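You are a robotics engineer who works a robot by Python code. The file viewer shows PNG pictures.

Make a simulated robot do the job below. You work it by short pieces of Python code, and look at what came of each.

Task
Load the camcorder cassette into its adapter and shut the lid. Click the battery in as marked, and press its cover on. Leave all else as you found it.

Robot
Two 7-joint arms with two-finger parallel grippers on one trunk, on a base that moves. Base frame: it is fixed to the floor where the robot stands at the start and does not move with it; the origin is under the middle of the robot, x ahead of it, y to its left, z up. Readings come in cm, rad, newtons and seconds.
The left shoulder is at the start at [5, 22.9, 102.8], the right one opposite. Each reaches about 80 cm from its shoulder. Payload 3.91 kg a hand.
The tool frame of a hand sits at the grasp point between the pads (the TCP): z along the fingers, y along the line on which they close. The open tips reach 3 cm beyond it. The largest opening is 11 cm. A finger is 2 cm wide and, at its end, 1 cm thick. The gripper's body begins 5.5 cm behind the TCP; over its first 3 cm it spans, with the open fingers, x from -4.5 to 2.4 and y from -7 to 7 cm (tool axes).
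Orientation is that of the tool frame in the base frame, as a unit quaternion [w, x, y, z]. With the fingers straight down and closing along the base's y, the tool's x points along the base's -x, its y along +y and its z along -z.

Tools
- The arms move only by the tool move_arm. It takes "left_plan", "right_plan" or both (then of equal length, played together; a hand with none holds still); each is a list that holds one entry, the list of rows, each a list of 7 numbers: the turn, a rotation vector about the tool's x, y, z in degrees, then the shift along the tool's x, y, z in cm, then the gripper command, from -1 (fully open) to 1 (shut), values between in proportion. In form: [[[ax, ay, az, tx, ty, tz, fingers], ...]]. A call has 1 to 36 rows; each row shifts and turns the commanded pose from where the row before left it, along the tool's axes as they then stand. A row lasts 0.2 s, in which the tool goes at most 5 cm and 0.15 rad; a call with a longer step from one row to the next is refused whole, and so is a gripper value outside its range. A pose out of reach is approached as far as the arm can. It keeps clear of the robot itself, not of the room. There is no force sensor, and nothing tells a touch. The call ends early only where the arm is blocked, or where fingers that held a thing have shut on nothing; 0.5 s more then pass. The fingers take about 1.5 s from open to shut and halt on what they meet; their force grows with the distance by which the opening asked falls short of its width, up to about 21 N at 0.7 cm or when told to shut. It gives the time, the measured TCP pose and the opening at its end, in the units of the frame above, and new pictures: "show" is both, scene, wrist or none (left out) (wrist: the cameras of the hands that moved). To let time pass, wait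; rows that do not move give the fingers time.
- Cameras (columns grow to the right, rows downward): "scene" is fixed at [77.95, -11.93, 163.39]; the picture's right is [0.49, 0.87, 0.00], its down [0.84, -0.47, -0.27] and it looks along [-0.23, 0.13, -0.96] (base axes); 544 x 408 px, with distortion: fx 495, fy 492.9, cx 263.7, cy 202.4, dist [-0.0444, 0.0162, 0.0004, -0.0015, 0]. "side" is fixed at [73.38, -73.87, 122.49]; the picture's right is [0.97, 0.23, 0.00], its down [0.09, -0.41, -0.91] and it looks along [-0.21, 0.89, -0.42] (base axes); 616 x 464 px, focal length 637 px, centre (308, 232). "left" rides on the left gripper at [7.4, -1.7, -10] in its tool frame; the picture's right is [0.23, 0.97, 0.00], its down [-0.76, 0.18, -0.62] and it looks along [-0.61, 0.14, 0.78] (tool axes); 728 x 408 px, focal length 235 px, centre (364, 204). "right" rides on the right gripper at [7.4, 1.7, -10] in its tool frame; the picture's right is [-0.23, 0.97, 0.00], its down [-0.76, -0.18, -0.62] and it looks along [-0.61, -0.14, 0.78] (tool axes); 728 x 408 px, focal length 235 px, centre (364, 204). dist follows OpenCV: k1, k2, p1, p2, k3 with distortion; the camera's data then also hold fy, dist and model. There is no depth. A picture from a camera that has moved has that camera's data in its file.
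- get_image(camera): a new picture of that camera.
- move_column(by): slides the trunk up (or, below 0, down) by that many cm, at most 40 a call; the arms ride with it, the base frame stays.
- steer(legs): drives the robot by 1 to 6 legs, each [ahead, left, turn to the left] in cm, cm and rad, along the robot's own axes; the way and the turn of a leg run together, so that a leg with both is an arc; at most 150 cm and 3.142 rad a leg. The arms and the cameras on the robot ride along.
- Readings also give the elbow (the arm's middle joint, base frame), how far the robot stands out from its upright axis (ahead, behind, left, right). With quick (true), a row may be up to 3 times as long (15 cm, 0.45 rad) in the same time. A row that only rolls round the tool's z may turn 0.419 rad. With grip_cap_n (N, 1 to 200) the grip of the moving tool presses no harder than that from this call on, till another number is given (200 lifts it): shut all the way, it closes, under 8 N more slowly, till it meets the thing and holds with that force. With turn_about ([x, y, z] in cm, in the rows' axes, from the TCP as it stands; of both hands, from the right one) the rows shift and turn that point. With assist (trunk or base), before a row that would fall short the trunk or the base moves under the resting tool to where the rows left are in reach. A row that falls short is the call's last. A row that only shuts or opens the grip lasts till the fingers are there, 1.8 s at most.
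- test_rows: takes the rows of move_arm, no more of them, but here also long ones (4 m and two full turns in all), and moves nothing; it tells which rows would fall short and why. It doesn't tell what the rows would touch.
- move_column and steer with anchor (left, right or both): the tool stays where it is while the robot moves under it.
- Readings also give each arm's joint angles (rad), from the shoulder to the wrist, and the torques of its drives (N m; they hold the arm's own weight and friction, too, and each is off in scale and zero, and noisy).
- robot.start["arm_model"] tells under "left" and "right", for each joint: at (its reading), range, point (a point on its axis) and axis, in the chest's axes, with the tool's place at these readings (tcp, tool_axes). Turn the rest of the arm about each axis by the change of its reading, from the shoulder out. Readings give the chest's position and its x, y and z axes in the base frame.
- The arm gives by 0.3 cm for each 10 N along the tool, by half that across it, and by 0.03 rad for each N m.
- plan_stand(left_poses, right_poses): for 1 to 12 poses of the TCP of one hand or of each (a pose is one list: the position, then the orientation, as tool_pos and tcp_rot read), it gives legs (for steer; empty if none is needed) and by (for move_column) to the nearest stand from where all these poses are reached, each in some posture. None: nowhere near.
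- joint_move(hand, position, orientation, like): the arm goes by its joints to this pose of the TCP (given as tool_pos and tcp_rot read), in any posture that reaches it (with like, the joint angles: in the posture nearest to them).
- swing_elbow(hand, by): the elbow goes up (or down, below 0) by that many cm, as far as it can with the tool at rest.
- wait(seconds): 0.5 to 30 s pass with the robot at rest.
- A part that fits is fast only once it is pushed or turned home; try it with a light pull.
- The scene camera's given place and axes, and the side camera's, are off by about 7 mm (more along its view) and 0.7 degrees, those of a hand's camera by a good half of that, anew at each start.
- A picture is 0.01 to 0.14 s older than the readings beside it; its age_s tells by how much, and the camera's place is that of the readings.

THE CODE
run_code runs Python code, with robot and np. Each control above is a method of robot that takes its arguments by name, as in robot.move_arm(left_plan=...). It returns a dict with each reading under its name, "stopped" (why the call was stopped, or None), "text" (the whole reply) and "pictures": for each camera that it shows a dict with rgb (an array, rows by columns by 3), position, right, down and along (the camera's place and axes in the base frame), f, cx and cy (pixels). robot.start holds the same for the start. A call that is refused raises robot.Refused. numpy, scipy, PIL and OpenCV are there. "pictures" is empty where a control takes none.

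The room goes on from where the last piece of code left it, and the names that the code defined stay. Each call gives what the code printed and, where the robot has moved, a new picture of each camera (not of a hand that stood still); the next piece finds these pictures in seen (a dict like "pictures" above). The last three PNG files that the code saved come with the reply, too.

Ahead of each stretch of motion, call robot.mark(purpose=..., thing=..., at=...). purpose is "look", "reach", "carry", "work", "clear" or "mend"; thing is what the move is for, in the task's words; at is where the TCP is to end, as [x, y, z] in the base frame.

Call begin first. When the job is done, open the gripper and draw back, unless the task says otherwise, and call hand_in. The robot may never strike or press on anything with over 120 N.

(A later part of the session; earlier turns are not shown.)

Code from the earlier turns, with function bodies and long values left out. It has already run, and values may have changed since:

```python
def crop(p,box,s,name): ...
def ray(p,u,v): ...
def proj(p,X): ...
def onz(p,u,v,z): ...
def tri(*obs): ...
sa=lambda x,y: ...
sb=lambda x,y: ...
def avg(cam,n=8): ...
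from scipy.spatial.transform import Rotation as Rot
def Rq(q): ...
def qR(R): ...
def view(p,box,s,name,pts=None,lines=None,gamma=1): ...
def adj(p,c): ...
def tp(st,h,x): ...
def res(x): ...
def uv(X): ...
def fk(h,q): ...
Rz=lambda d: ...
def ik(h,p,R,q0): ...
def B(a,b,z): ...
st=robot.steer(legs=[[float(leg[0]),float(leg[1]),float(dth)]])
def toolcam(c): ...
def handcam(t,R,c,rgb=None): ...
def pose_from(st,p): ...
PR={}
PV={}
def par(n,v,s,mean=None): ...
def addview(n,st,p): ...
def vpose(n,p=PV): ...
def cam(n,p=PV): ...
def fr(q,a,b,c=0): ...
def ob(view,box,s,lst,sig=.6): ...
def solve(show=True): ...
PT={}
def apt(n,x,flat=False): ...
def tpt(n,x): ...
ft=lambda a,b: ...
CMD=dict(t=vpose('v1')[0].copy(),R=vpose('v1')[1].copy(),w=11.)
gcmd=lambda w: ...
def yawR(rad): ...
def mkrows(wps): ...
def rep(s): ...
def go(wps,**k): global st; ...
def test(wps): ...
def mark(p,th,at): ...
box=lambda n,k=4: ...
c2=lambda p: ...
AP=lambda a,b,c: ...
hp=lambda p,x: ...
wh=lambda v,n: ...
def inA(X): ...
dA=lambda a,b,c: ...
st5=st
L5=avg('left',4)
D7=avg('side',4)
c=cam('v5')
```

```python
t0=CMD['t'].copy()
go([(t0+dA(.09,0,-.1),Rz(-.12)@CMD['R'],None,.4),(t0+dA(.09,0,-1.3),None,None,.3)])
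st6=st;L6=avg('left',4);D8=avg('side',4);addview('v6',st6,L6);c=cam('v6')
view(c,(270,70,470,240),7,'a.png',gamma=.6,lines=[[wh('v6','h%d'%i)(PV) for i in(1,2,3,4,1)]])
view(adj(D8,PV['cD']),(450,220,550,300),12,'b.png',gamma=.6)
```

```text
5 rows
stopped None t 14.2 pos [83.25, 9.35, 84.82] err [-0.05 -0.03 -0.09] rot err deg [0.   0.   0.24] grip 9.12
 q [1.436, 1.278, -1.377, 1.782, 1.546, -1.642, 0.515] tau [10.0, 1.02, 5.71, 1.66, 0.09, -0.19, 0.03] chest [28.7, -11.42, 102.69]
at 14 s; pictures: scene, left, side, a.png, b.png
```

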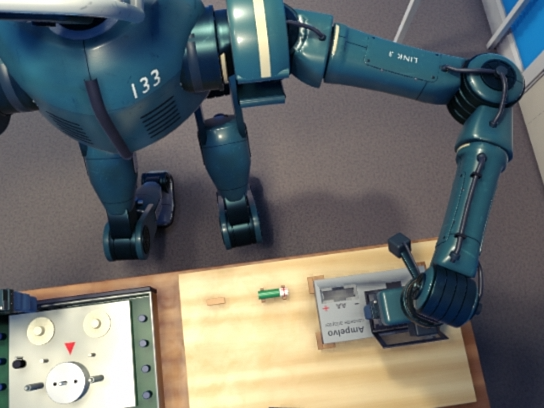

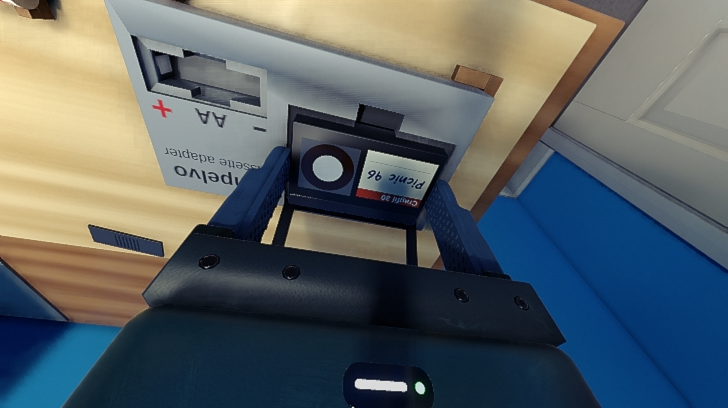

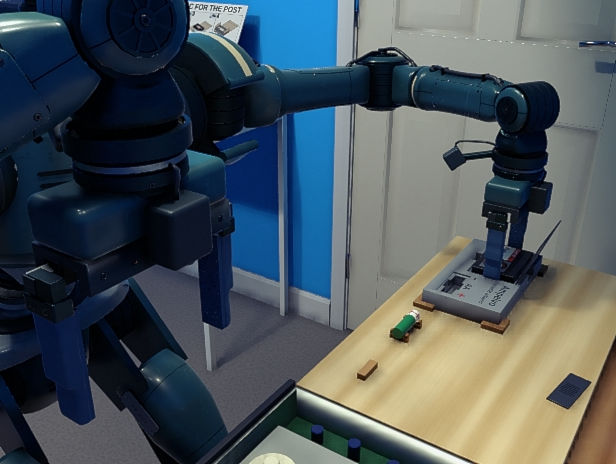

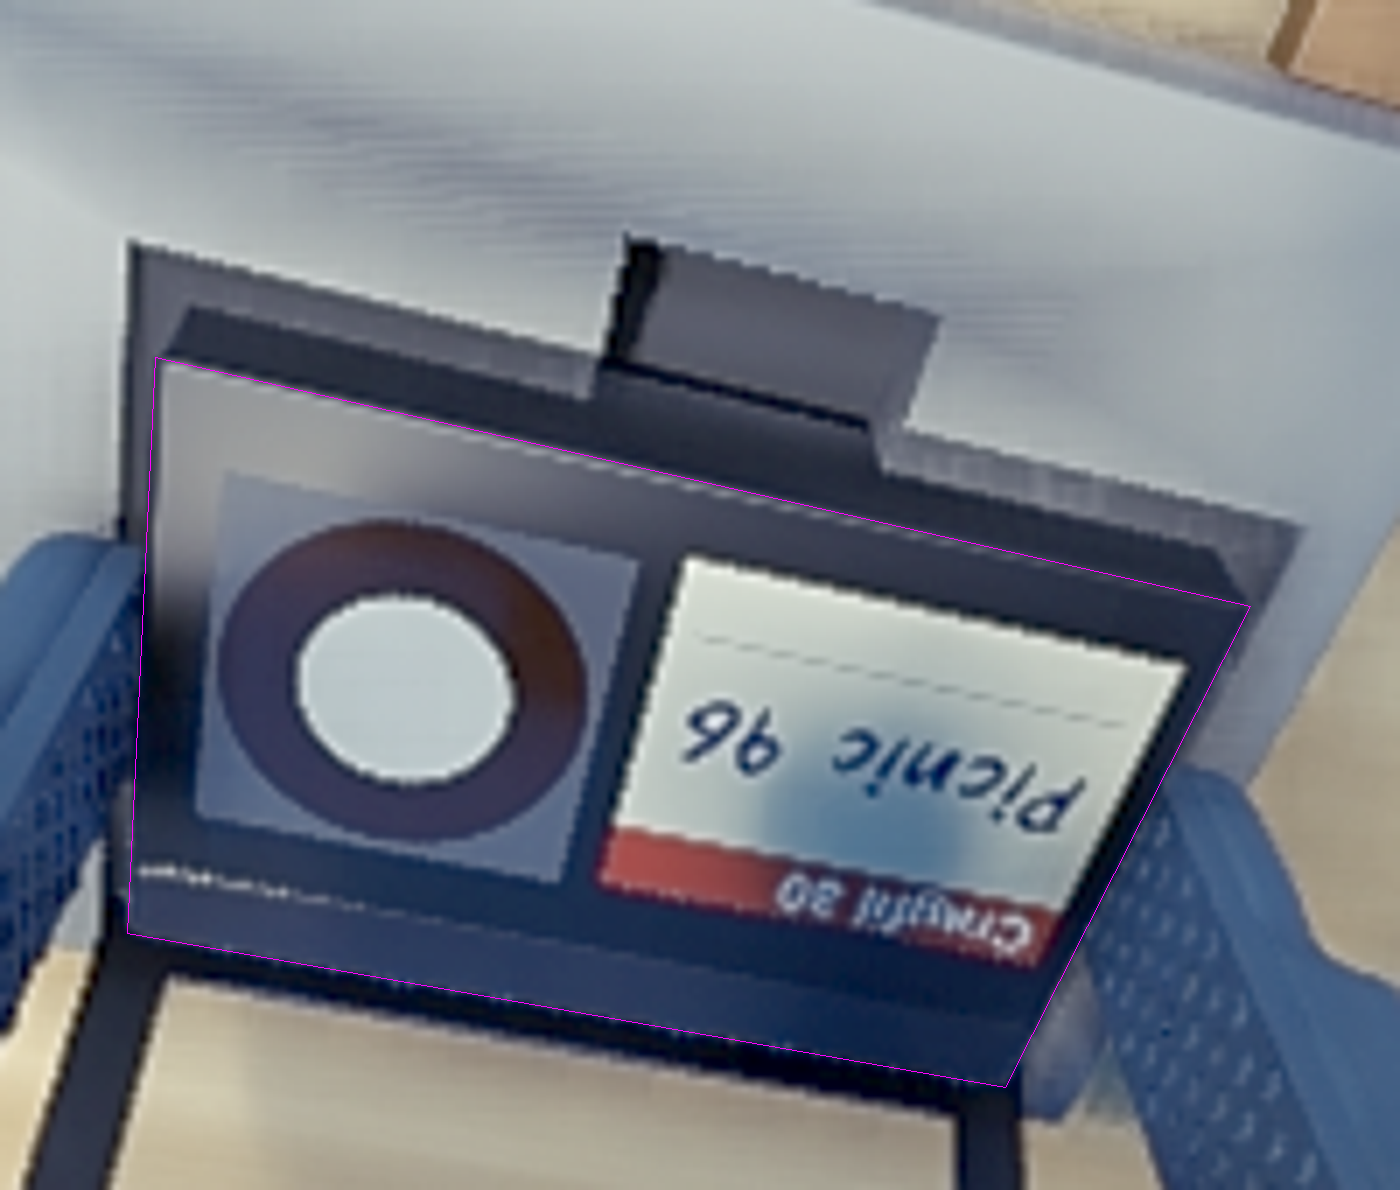

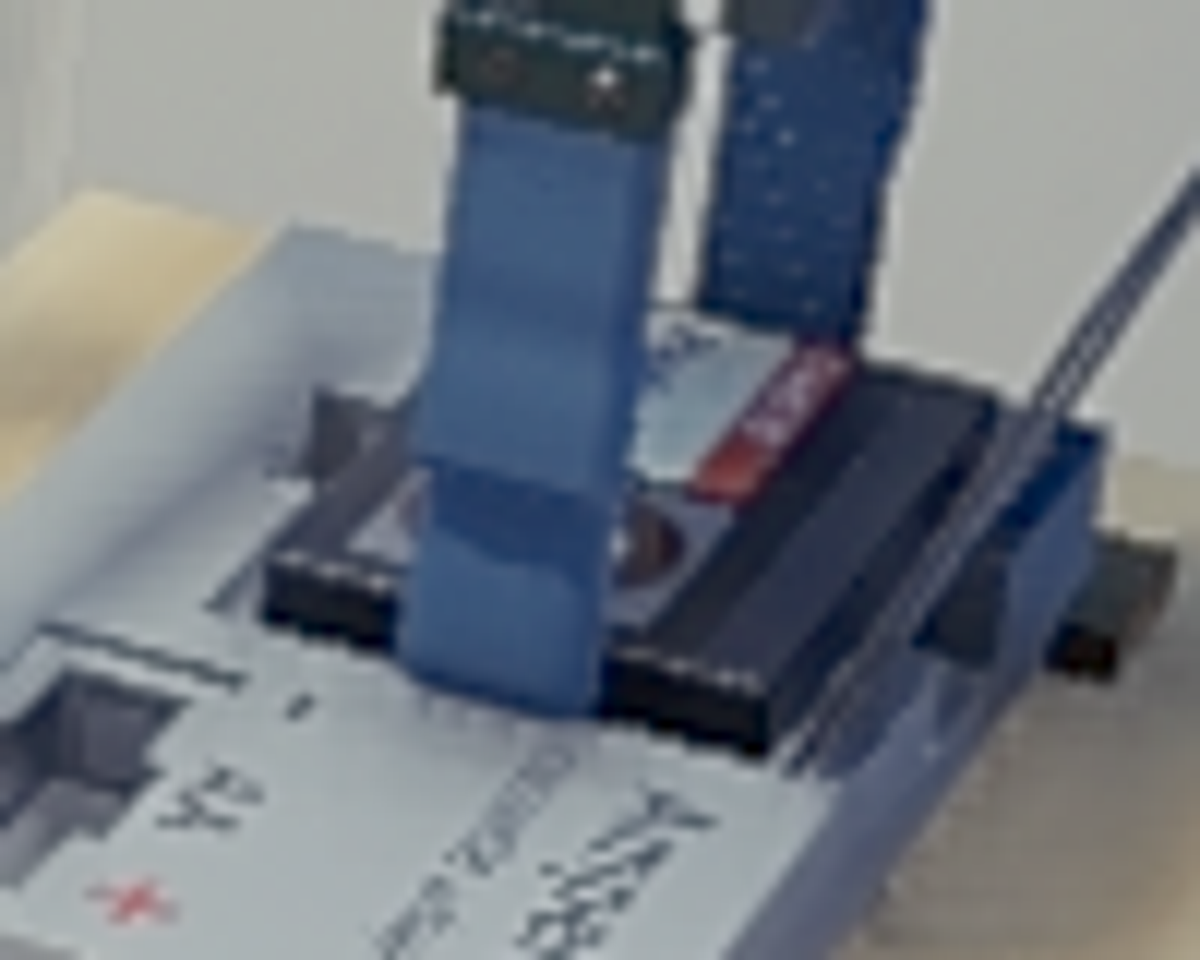

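```python
t0=CMD['t'].copy()
mark('clear','camcorder cassette',t0+[0,0,1.8])
go([(None,None,9.9,1),(t0+[0,0,1.8],None,None,1)])
st7=st;L7=avg('left',4);D9=avg('side',4);addview('v7',st7,L7);c=cam('v7')
view(c,(270,70,470,240),7,'a.png',gamma=.6)
view(adj(D9,PV['cD']),(450,220,550,300),12,'b.png',gamma=.6)
```

```text
3 rows
stopped None t 15.6 pos [83.28, 9.3, 86.5] err [-0.02 -0.08 -0.21] rot err deg [-0.11  0.02  0.02] grip 9.94
 q [1.463, 1.276, -1.353, 1.78, 1.564, -1.688, 0.51] tau [10.07, -0.31, 5.65, 1.11, 0.11, -0.31, 0.04] chest [28.7, -11.43, 102.69]
at 16 s; pictures: scene, left, side, a.png, b.png
```

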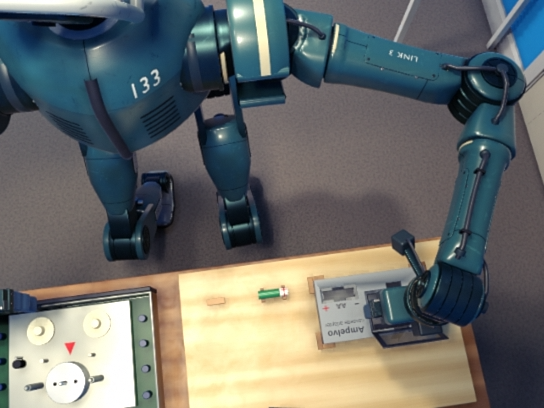

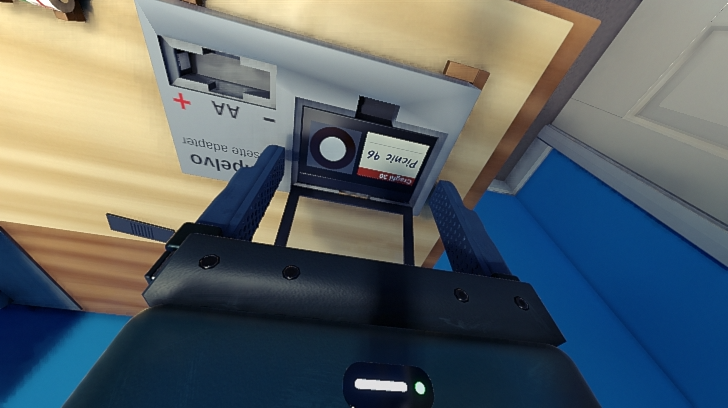

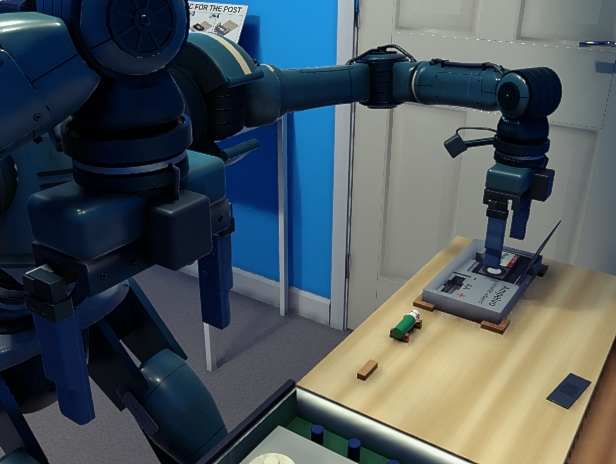

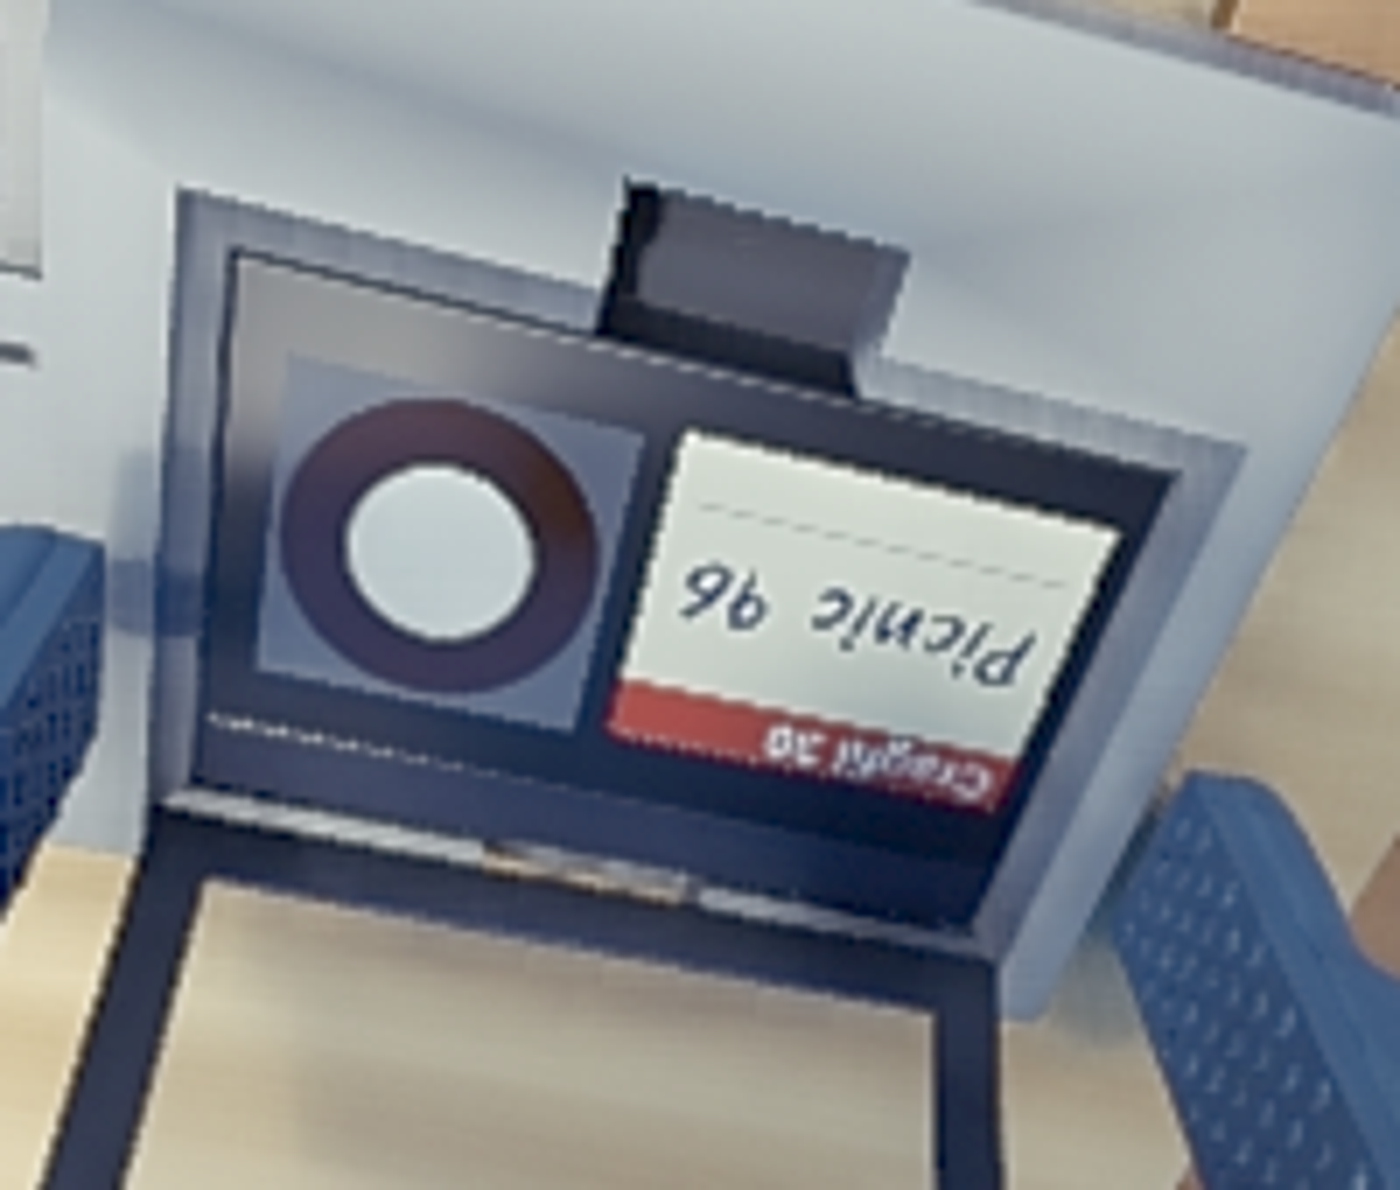

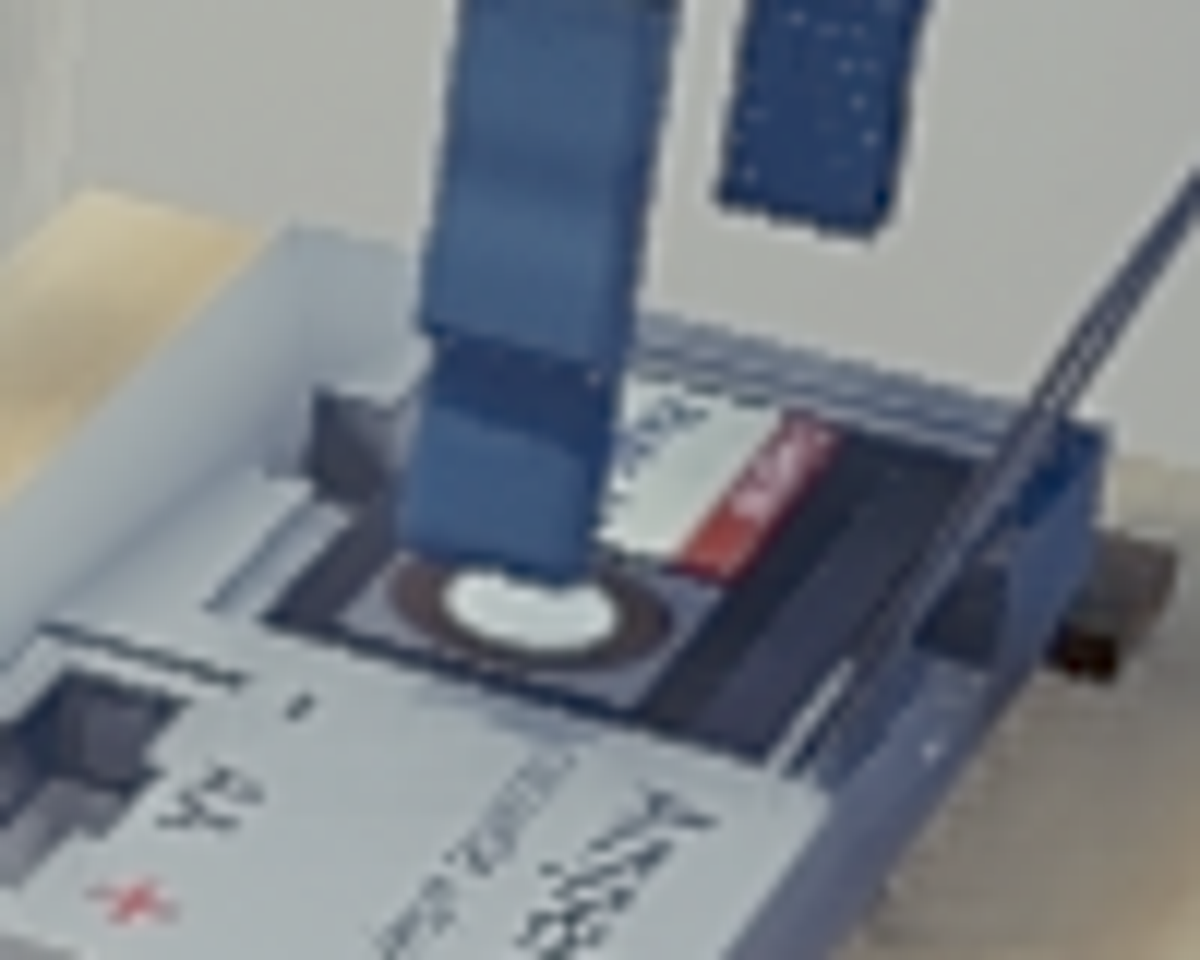

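```python
Ra=yawR(PV['A'][3]);vm=12.88
mark('reach','lid',AP(13.7,vm,8))
go([(AP(7.5,vm,9),Ra,6,2.3),(AP(9.5,vm,10.7),None,4,2.8),(AP(12.8,vm,10.7),None,1.5,1.8),(AP(13.9,vm,9.7),None,0,1.6),(AP(13.7,vm,8),None,0,1)])
mark('work','lid',AP(3.9,vm,3))
arc=lambda a,r:AP(9.55-r*np.sin(np.radians(a))+1,vm,3.1+r*np.cos(np.radians(a)))
go([(arc(0,5),None,None,.9)]+[(arc(a,5.1),None,None,1.2) for a in(11,22,33,44,55)])
L8=avg('left',3);D10=avg('side',3)
view(L8,(220,30,520,260),4.5,'a.png',gamma=.6)
view(D10,(450,200,570,300),10,'b.png',gamma=.6)
```

```text
8 rows
stopped None t 17.6 pos [90.18, 6.57, 89.6] err [ 0.01 -0.09 -0.06] rot err deg [-0.04 -0.23  0.12] grip 0.02
 q [1.55, 1.042, -1.354, 1.433, 1.531, -1.763, 0.396] tau [12.39, -1.12, 5.47, 1.46, -0.02, -0.15, -0.06] chest [28.69, -11.43, 102.68]
9 rows
stopped None t 19.8 pos [83.27, 9.32, 87.59] err [-0.07 -0.01 -0.1 ] rot err deg [-0.06 -0.34  0.12] grip 0.02
 q [1.473, 1.274, -1.33, 1.78, 1.571, -1.717, 0.511] tau [10.54, -0.4, 6.02, 1.13, 0.16, -0.33, -0.02] chest [28.7, -11.43, 102.68]
at 20 s; pictures: scene, left, side, a.png, b.png
```

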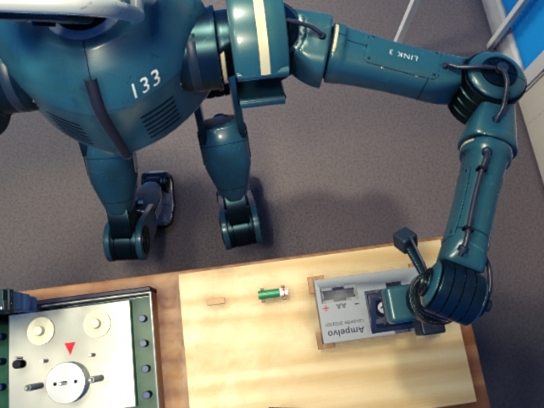

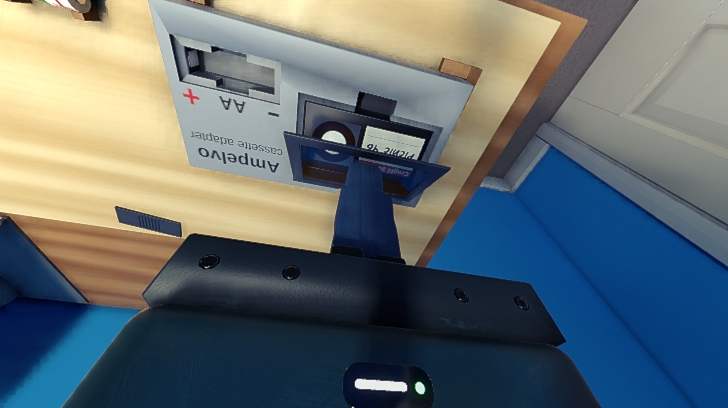

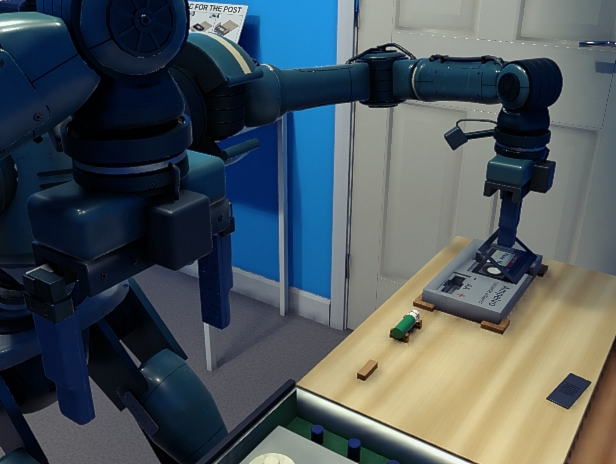

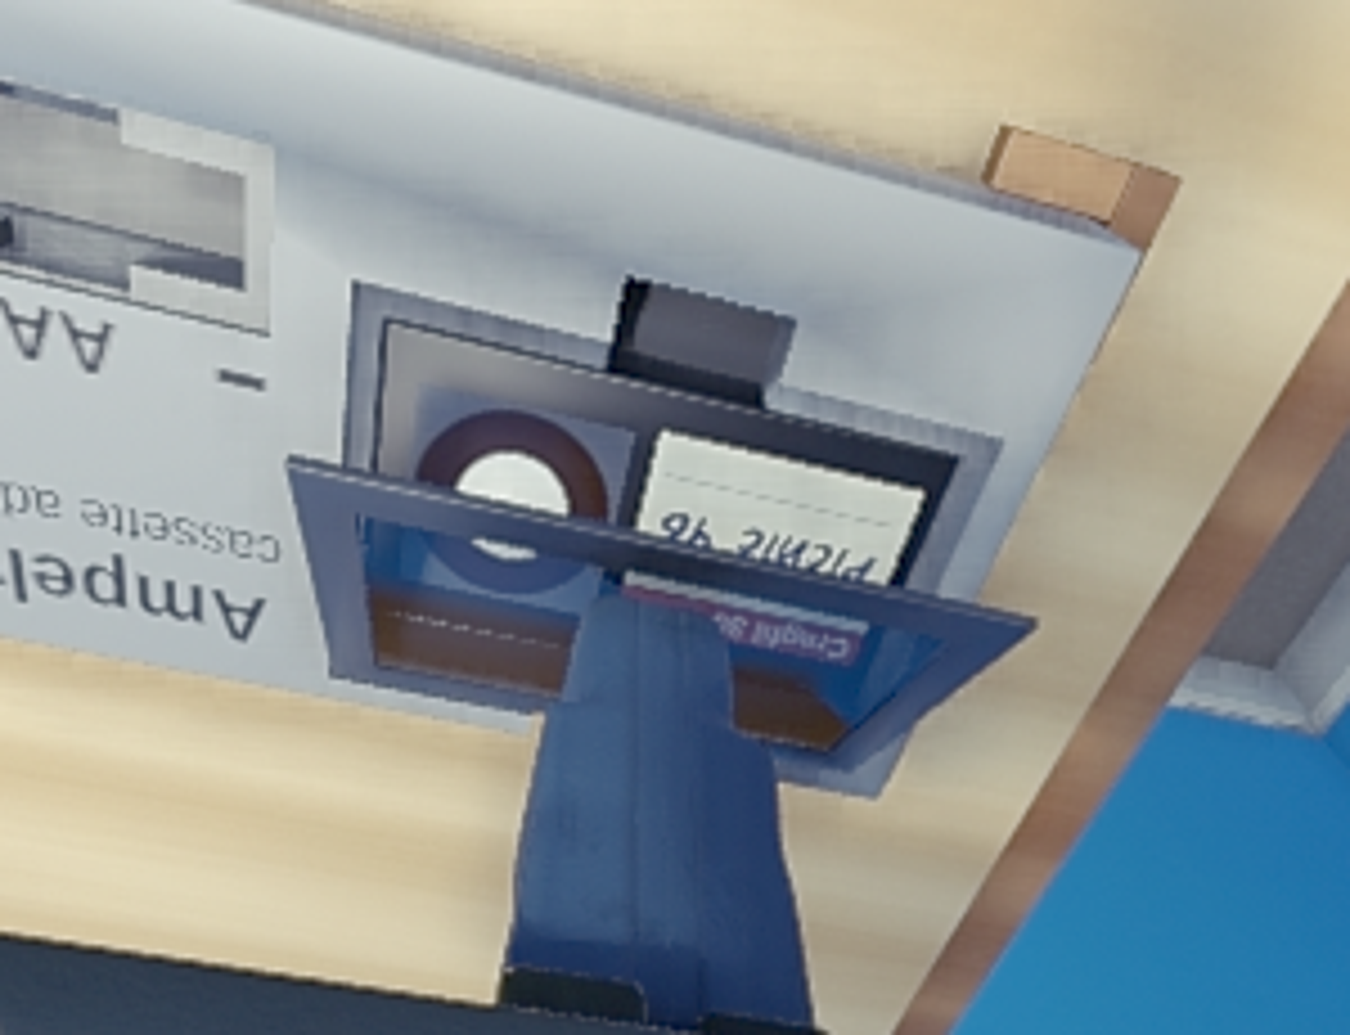

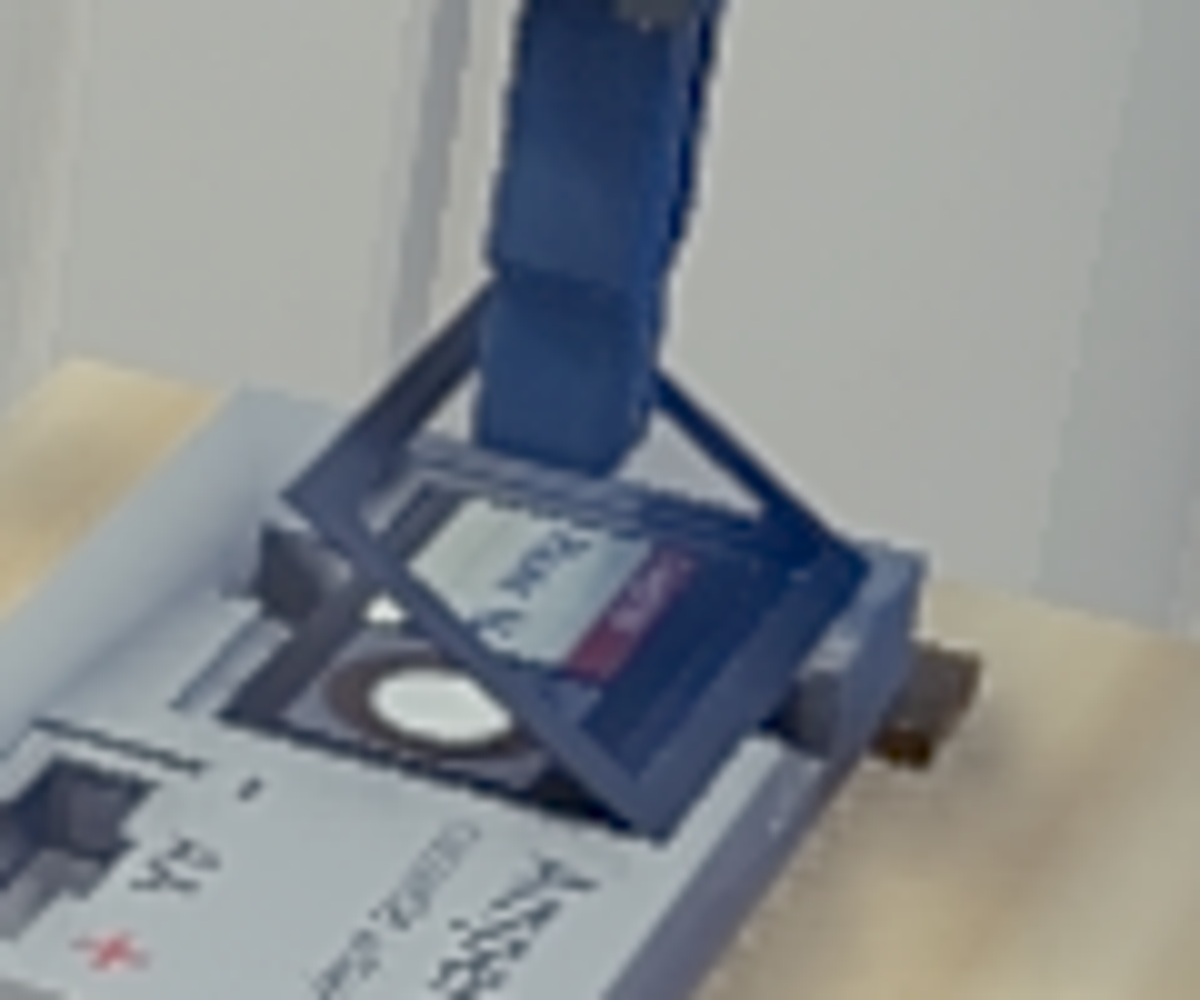

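```python
go([(arc(66,5.5),None,None,1.3),(arc(77,6),None,None,1.3),(AP(4.2,vm,3.7),None,None,.6),(AP(4.15,vm,3.1),None,None,.3),(AP(4.15,vm,2.62),None,None,.25)])
st9=st;L9=avg('left',3);D11=avg('side',3);print(inA(st['left_tool_pos']))
view(L9,(220,30,520,260),4.5,'a.png',gamma=.6)
view(D11,(450,200,570,300),10,'b.png',gamma=.6)
```

```text
9 rows
stopped None t 21.8 pos [81.3, 10.09, 84.63] err [ 0.03 -0.05  0.35] rot err deg [-0.08 -0.45  0.12] grip 0.02
 q [1.403, 1.342, -1.351, 1.871, 1.546, -1.632, 0.534] tau [4.95, -0.27, 2.75, 1.03, -0.06, 0.12, -0.01] chest [28.75, -11.36, 102.85]
[ 4.191 12.846  2.968]
at 22 s; pictures: scene, left, side, a.png, b.png
```

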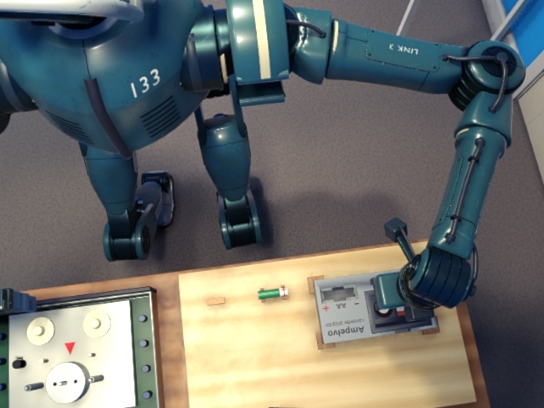

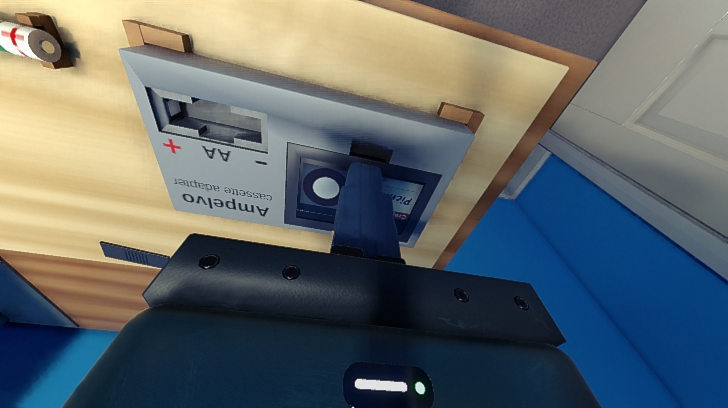

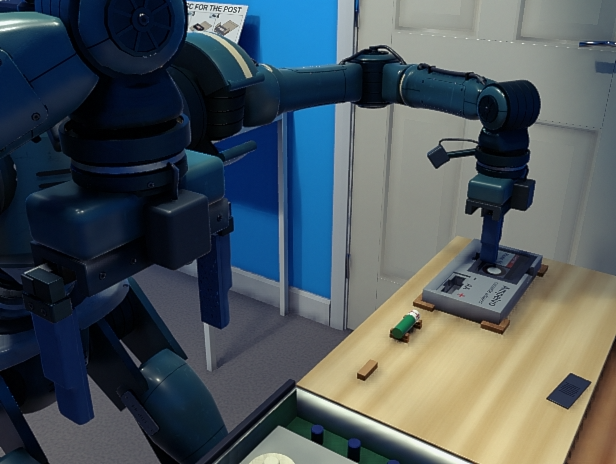

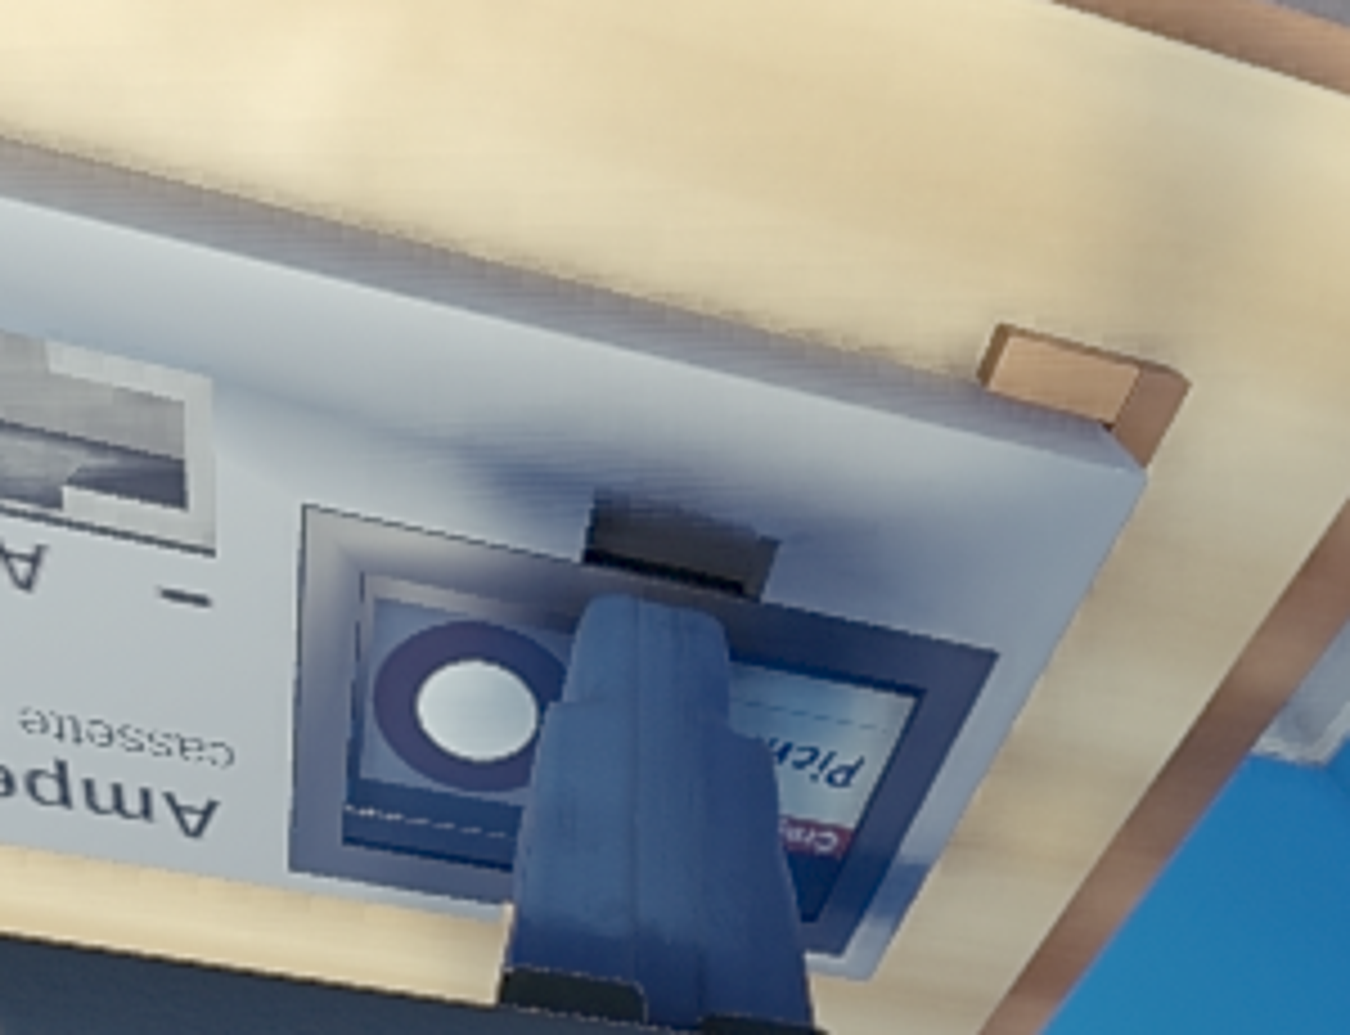

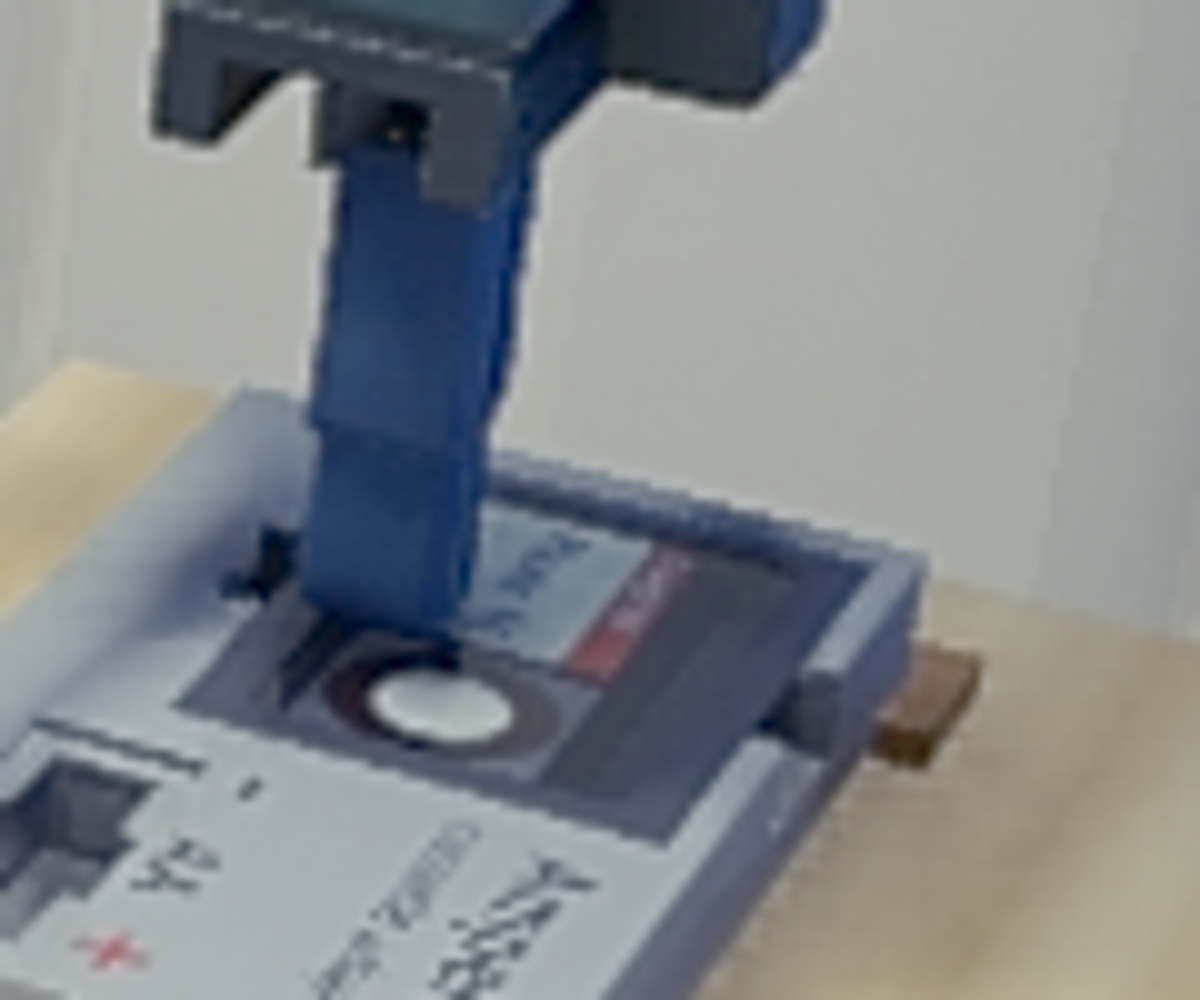

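```python
Rm=yawR(PV['A'][3]-np.pi/2);Rp=yawR(PV['A'][3]+np.pi/2)
mark('reach','battery',AP(1.1,-6.9,1.55))
w=[(AP(4.15,vm,4),None,None,1.5),(AP(4,11.5,5.5),yawR(PV['A'][3]-.14),1,2.5),(AP(1.3,-5.3,5.5),yawR(PV['A'][3]-1.45),3,2.2),(AP(1.1,-6.9,4.2),Rm,3,1.2)]
go(w)
st10=st;L10=avg('left',4);D12=avg('side',4);addview('v10',st10,L10)
view(L10,(270,40,460,260),5.5,'a.png',gamma=.7)
view(D12,(370,220,570,380),7,'b.png',gamma=.7)
```

```text
13 rows
stopped None t 24.8 pos [71.18, -7.34, 85.61] err [-0.06 -0.16 -0.25] rot err deg [ 0.    0.   -0.44] grip 3.03
 q [1.485, 0.927, -1.395, 2.128, 1.585, -1.689, -0.372] tau [10.66, -0.1, 5.14, 1.53, 0.03, -0.29, -0.02] chest [28.82, -11.5, 102.53]
at 25 s; pictures: scene, left, side, a.png, b.png
```

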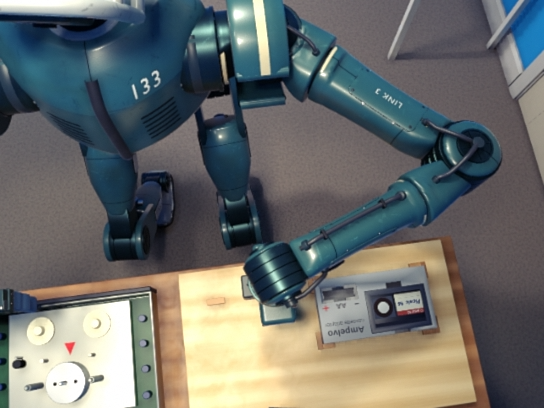

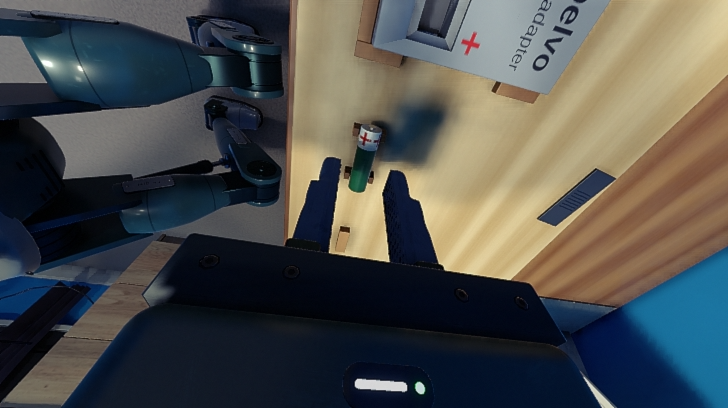

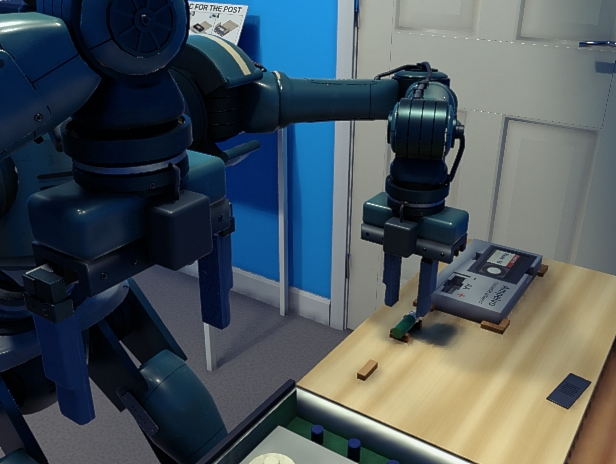

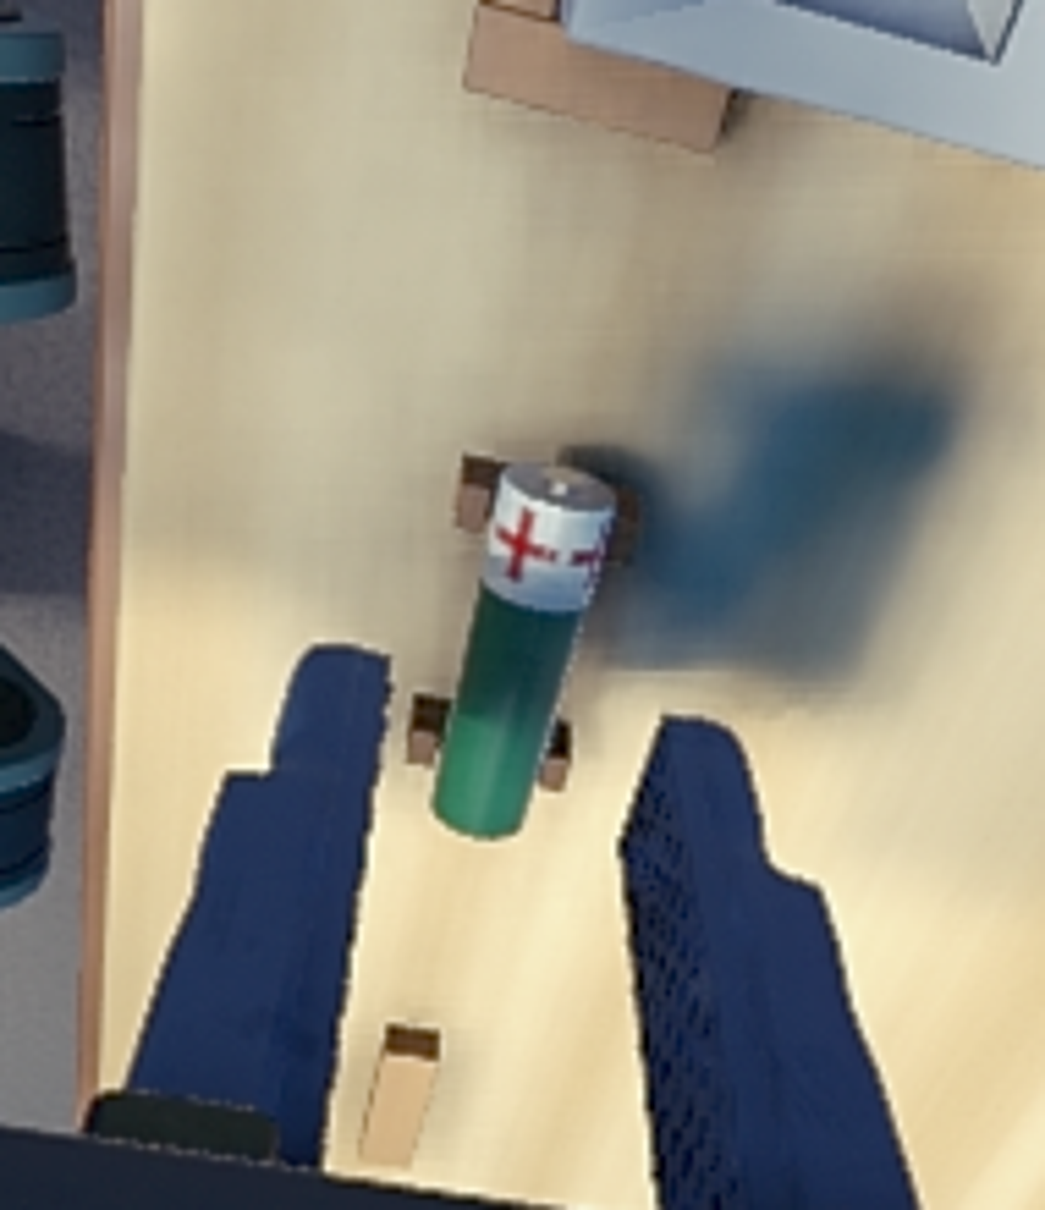

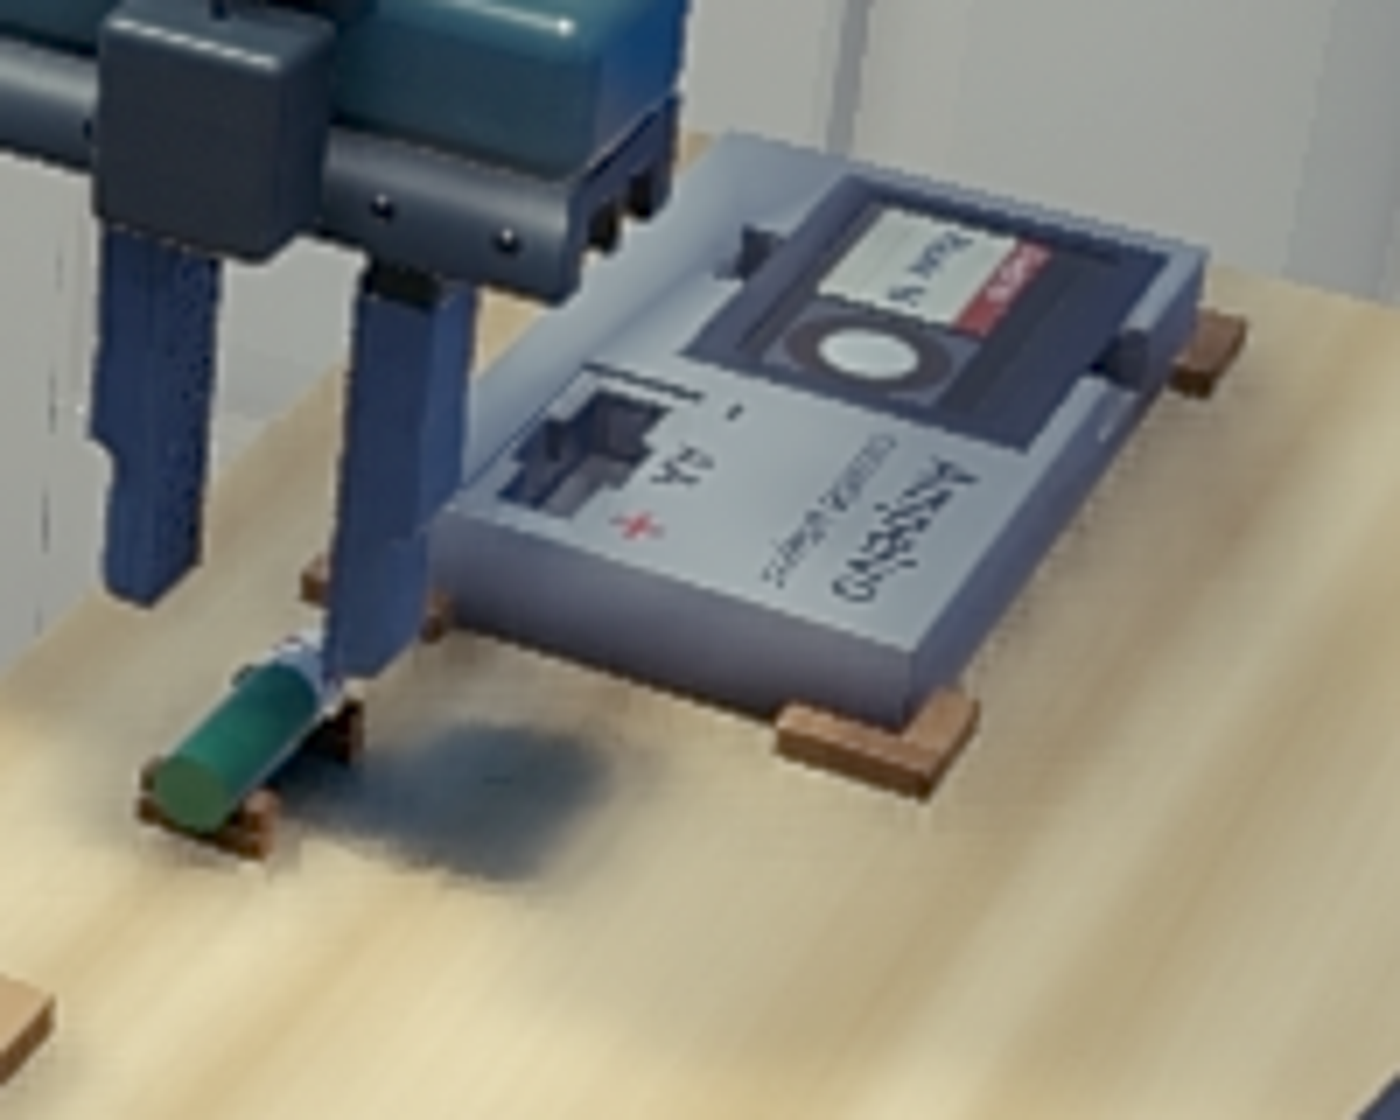

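```python
apt('bface',[1.1,-4.5,-1.25])
ob('v10',(270,40),5.5,[('bface',(557,486)),('bpos',(521,545)),('block',(400,1108)),('r4',(999,65)),('nR',(568,38))])
ob('v2',(230,0),6,[('bface',(252,580))])
ob('v10',(0,0),1,[('plus',(471,43.5)),('fR',(548.5,95))],.8)
solve(False)
print(PV['p_bface'],PV['p_bneg'],PV['p_bpos'],PV['dv10'])
print('tcp',inA(vpose('v10')[0]),'cmd',inA(CMD['t']))
def circ(f,r=.71):return [f(r*np.cos(a),r*np.sin(a)) for a in np.linspace(0,2*np.pi,25)]
ls=[circ(lambda x,z,q=q:AP(q[0]+x,q[1],q[2]+z)) for q in(PV['p_bface'],PV['p_bneg'])]
view(cam('v10'),(320,110,420,210),9,'a.png',gamma=.7,lines=ls)
view(cam('v1'),(375,40,445,95),12,'b.png',gamma=.7,lines=ls)
view(cam('v3'),(160,0,250,100),9,'c.png',gamma=.7,lines=ls)
c=cam('v5');print([inA(onz(c,120+x/6-.5,y/6-.5,PV['A'][2]-.18)) for x,y in[(467,295),(468,342),(703,355),(703,400),(506,522),(510,562),(720,574),(720,612)]])
```

```text
[ 1.054 -4.578 -1.303] [ 1.106 -9.415 -1.281] [ 0.752 -5.168 -0.65 ] [ 0.022  0.047  0.028 -0.     0.     0.   ]
tcp [ 1.026 -7.053  4.058] cmd [ 1.106 -6.882  4.18 ]
[array([ 1.581,  2.8  , -0.18 ]), array([ 1.957,  2.741, -0.18 ]), array([ 1.566,  4.772, -0.18 ]), array([ 1.936,  4.74 , -0.18 ]), array([ 3.455,  2.811, -0.18 ]), array([ 3.828,  2.786, -0.18 ]), array([ 3.46 ,  4.766, -0.18 ]), array([ 3.831,  4.736, -0.18 ])]
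at 25 s; pictures: a.png, b.png, c.png
```

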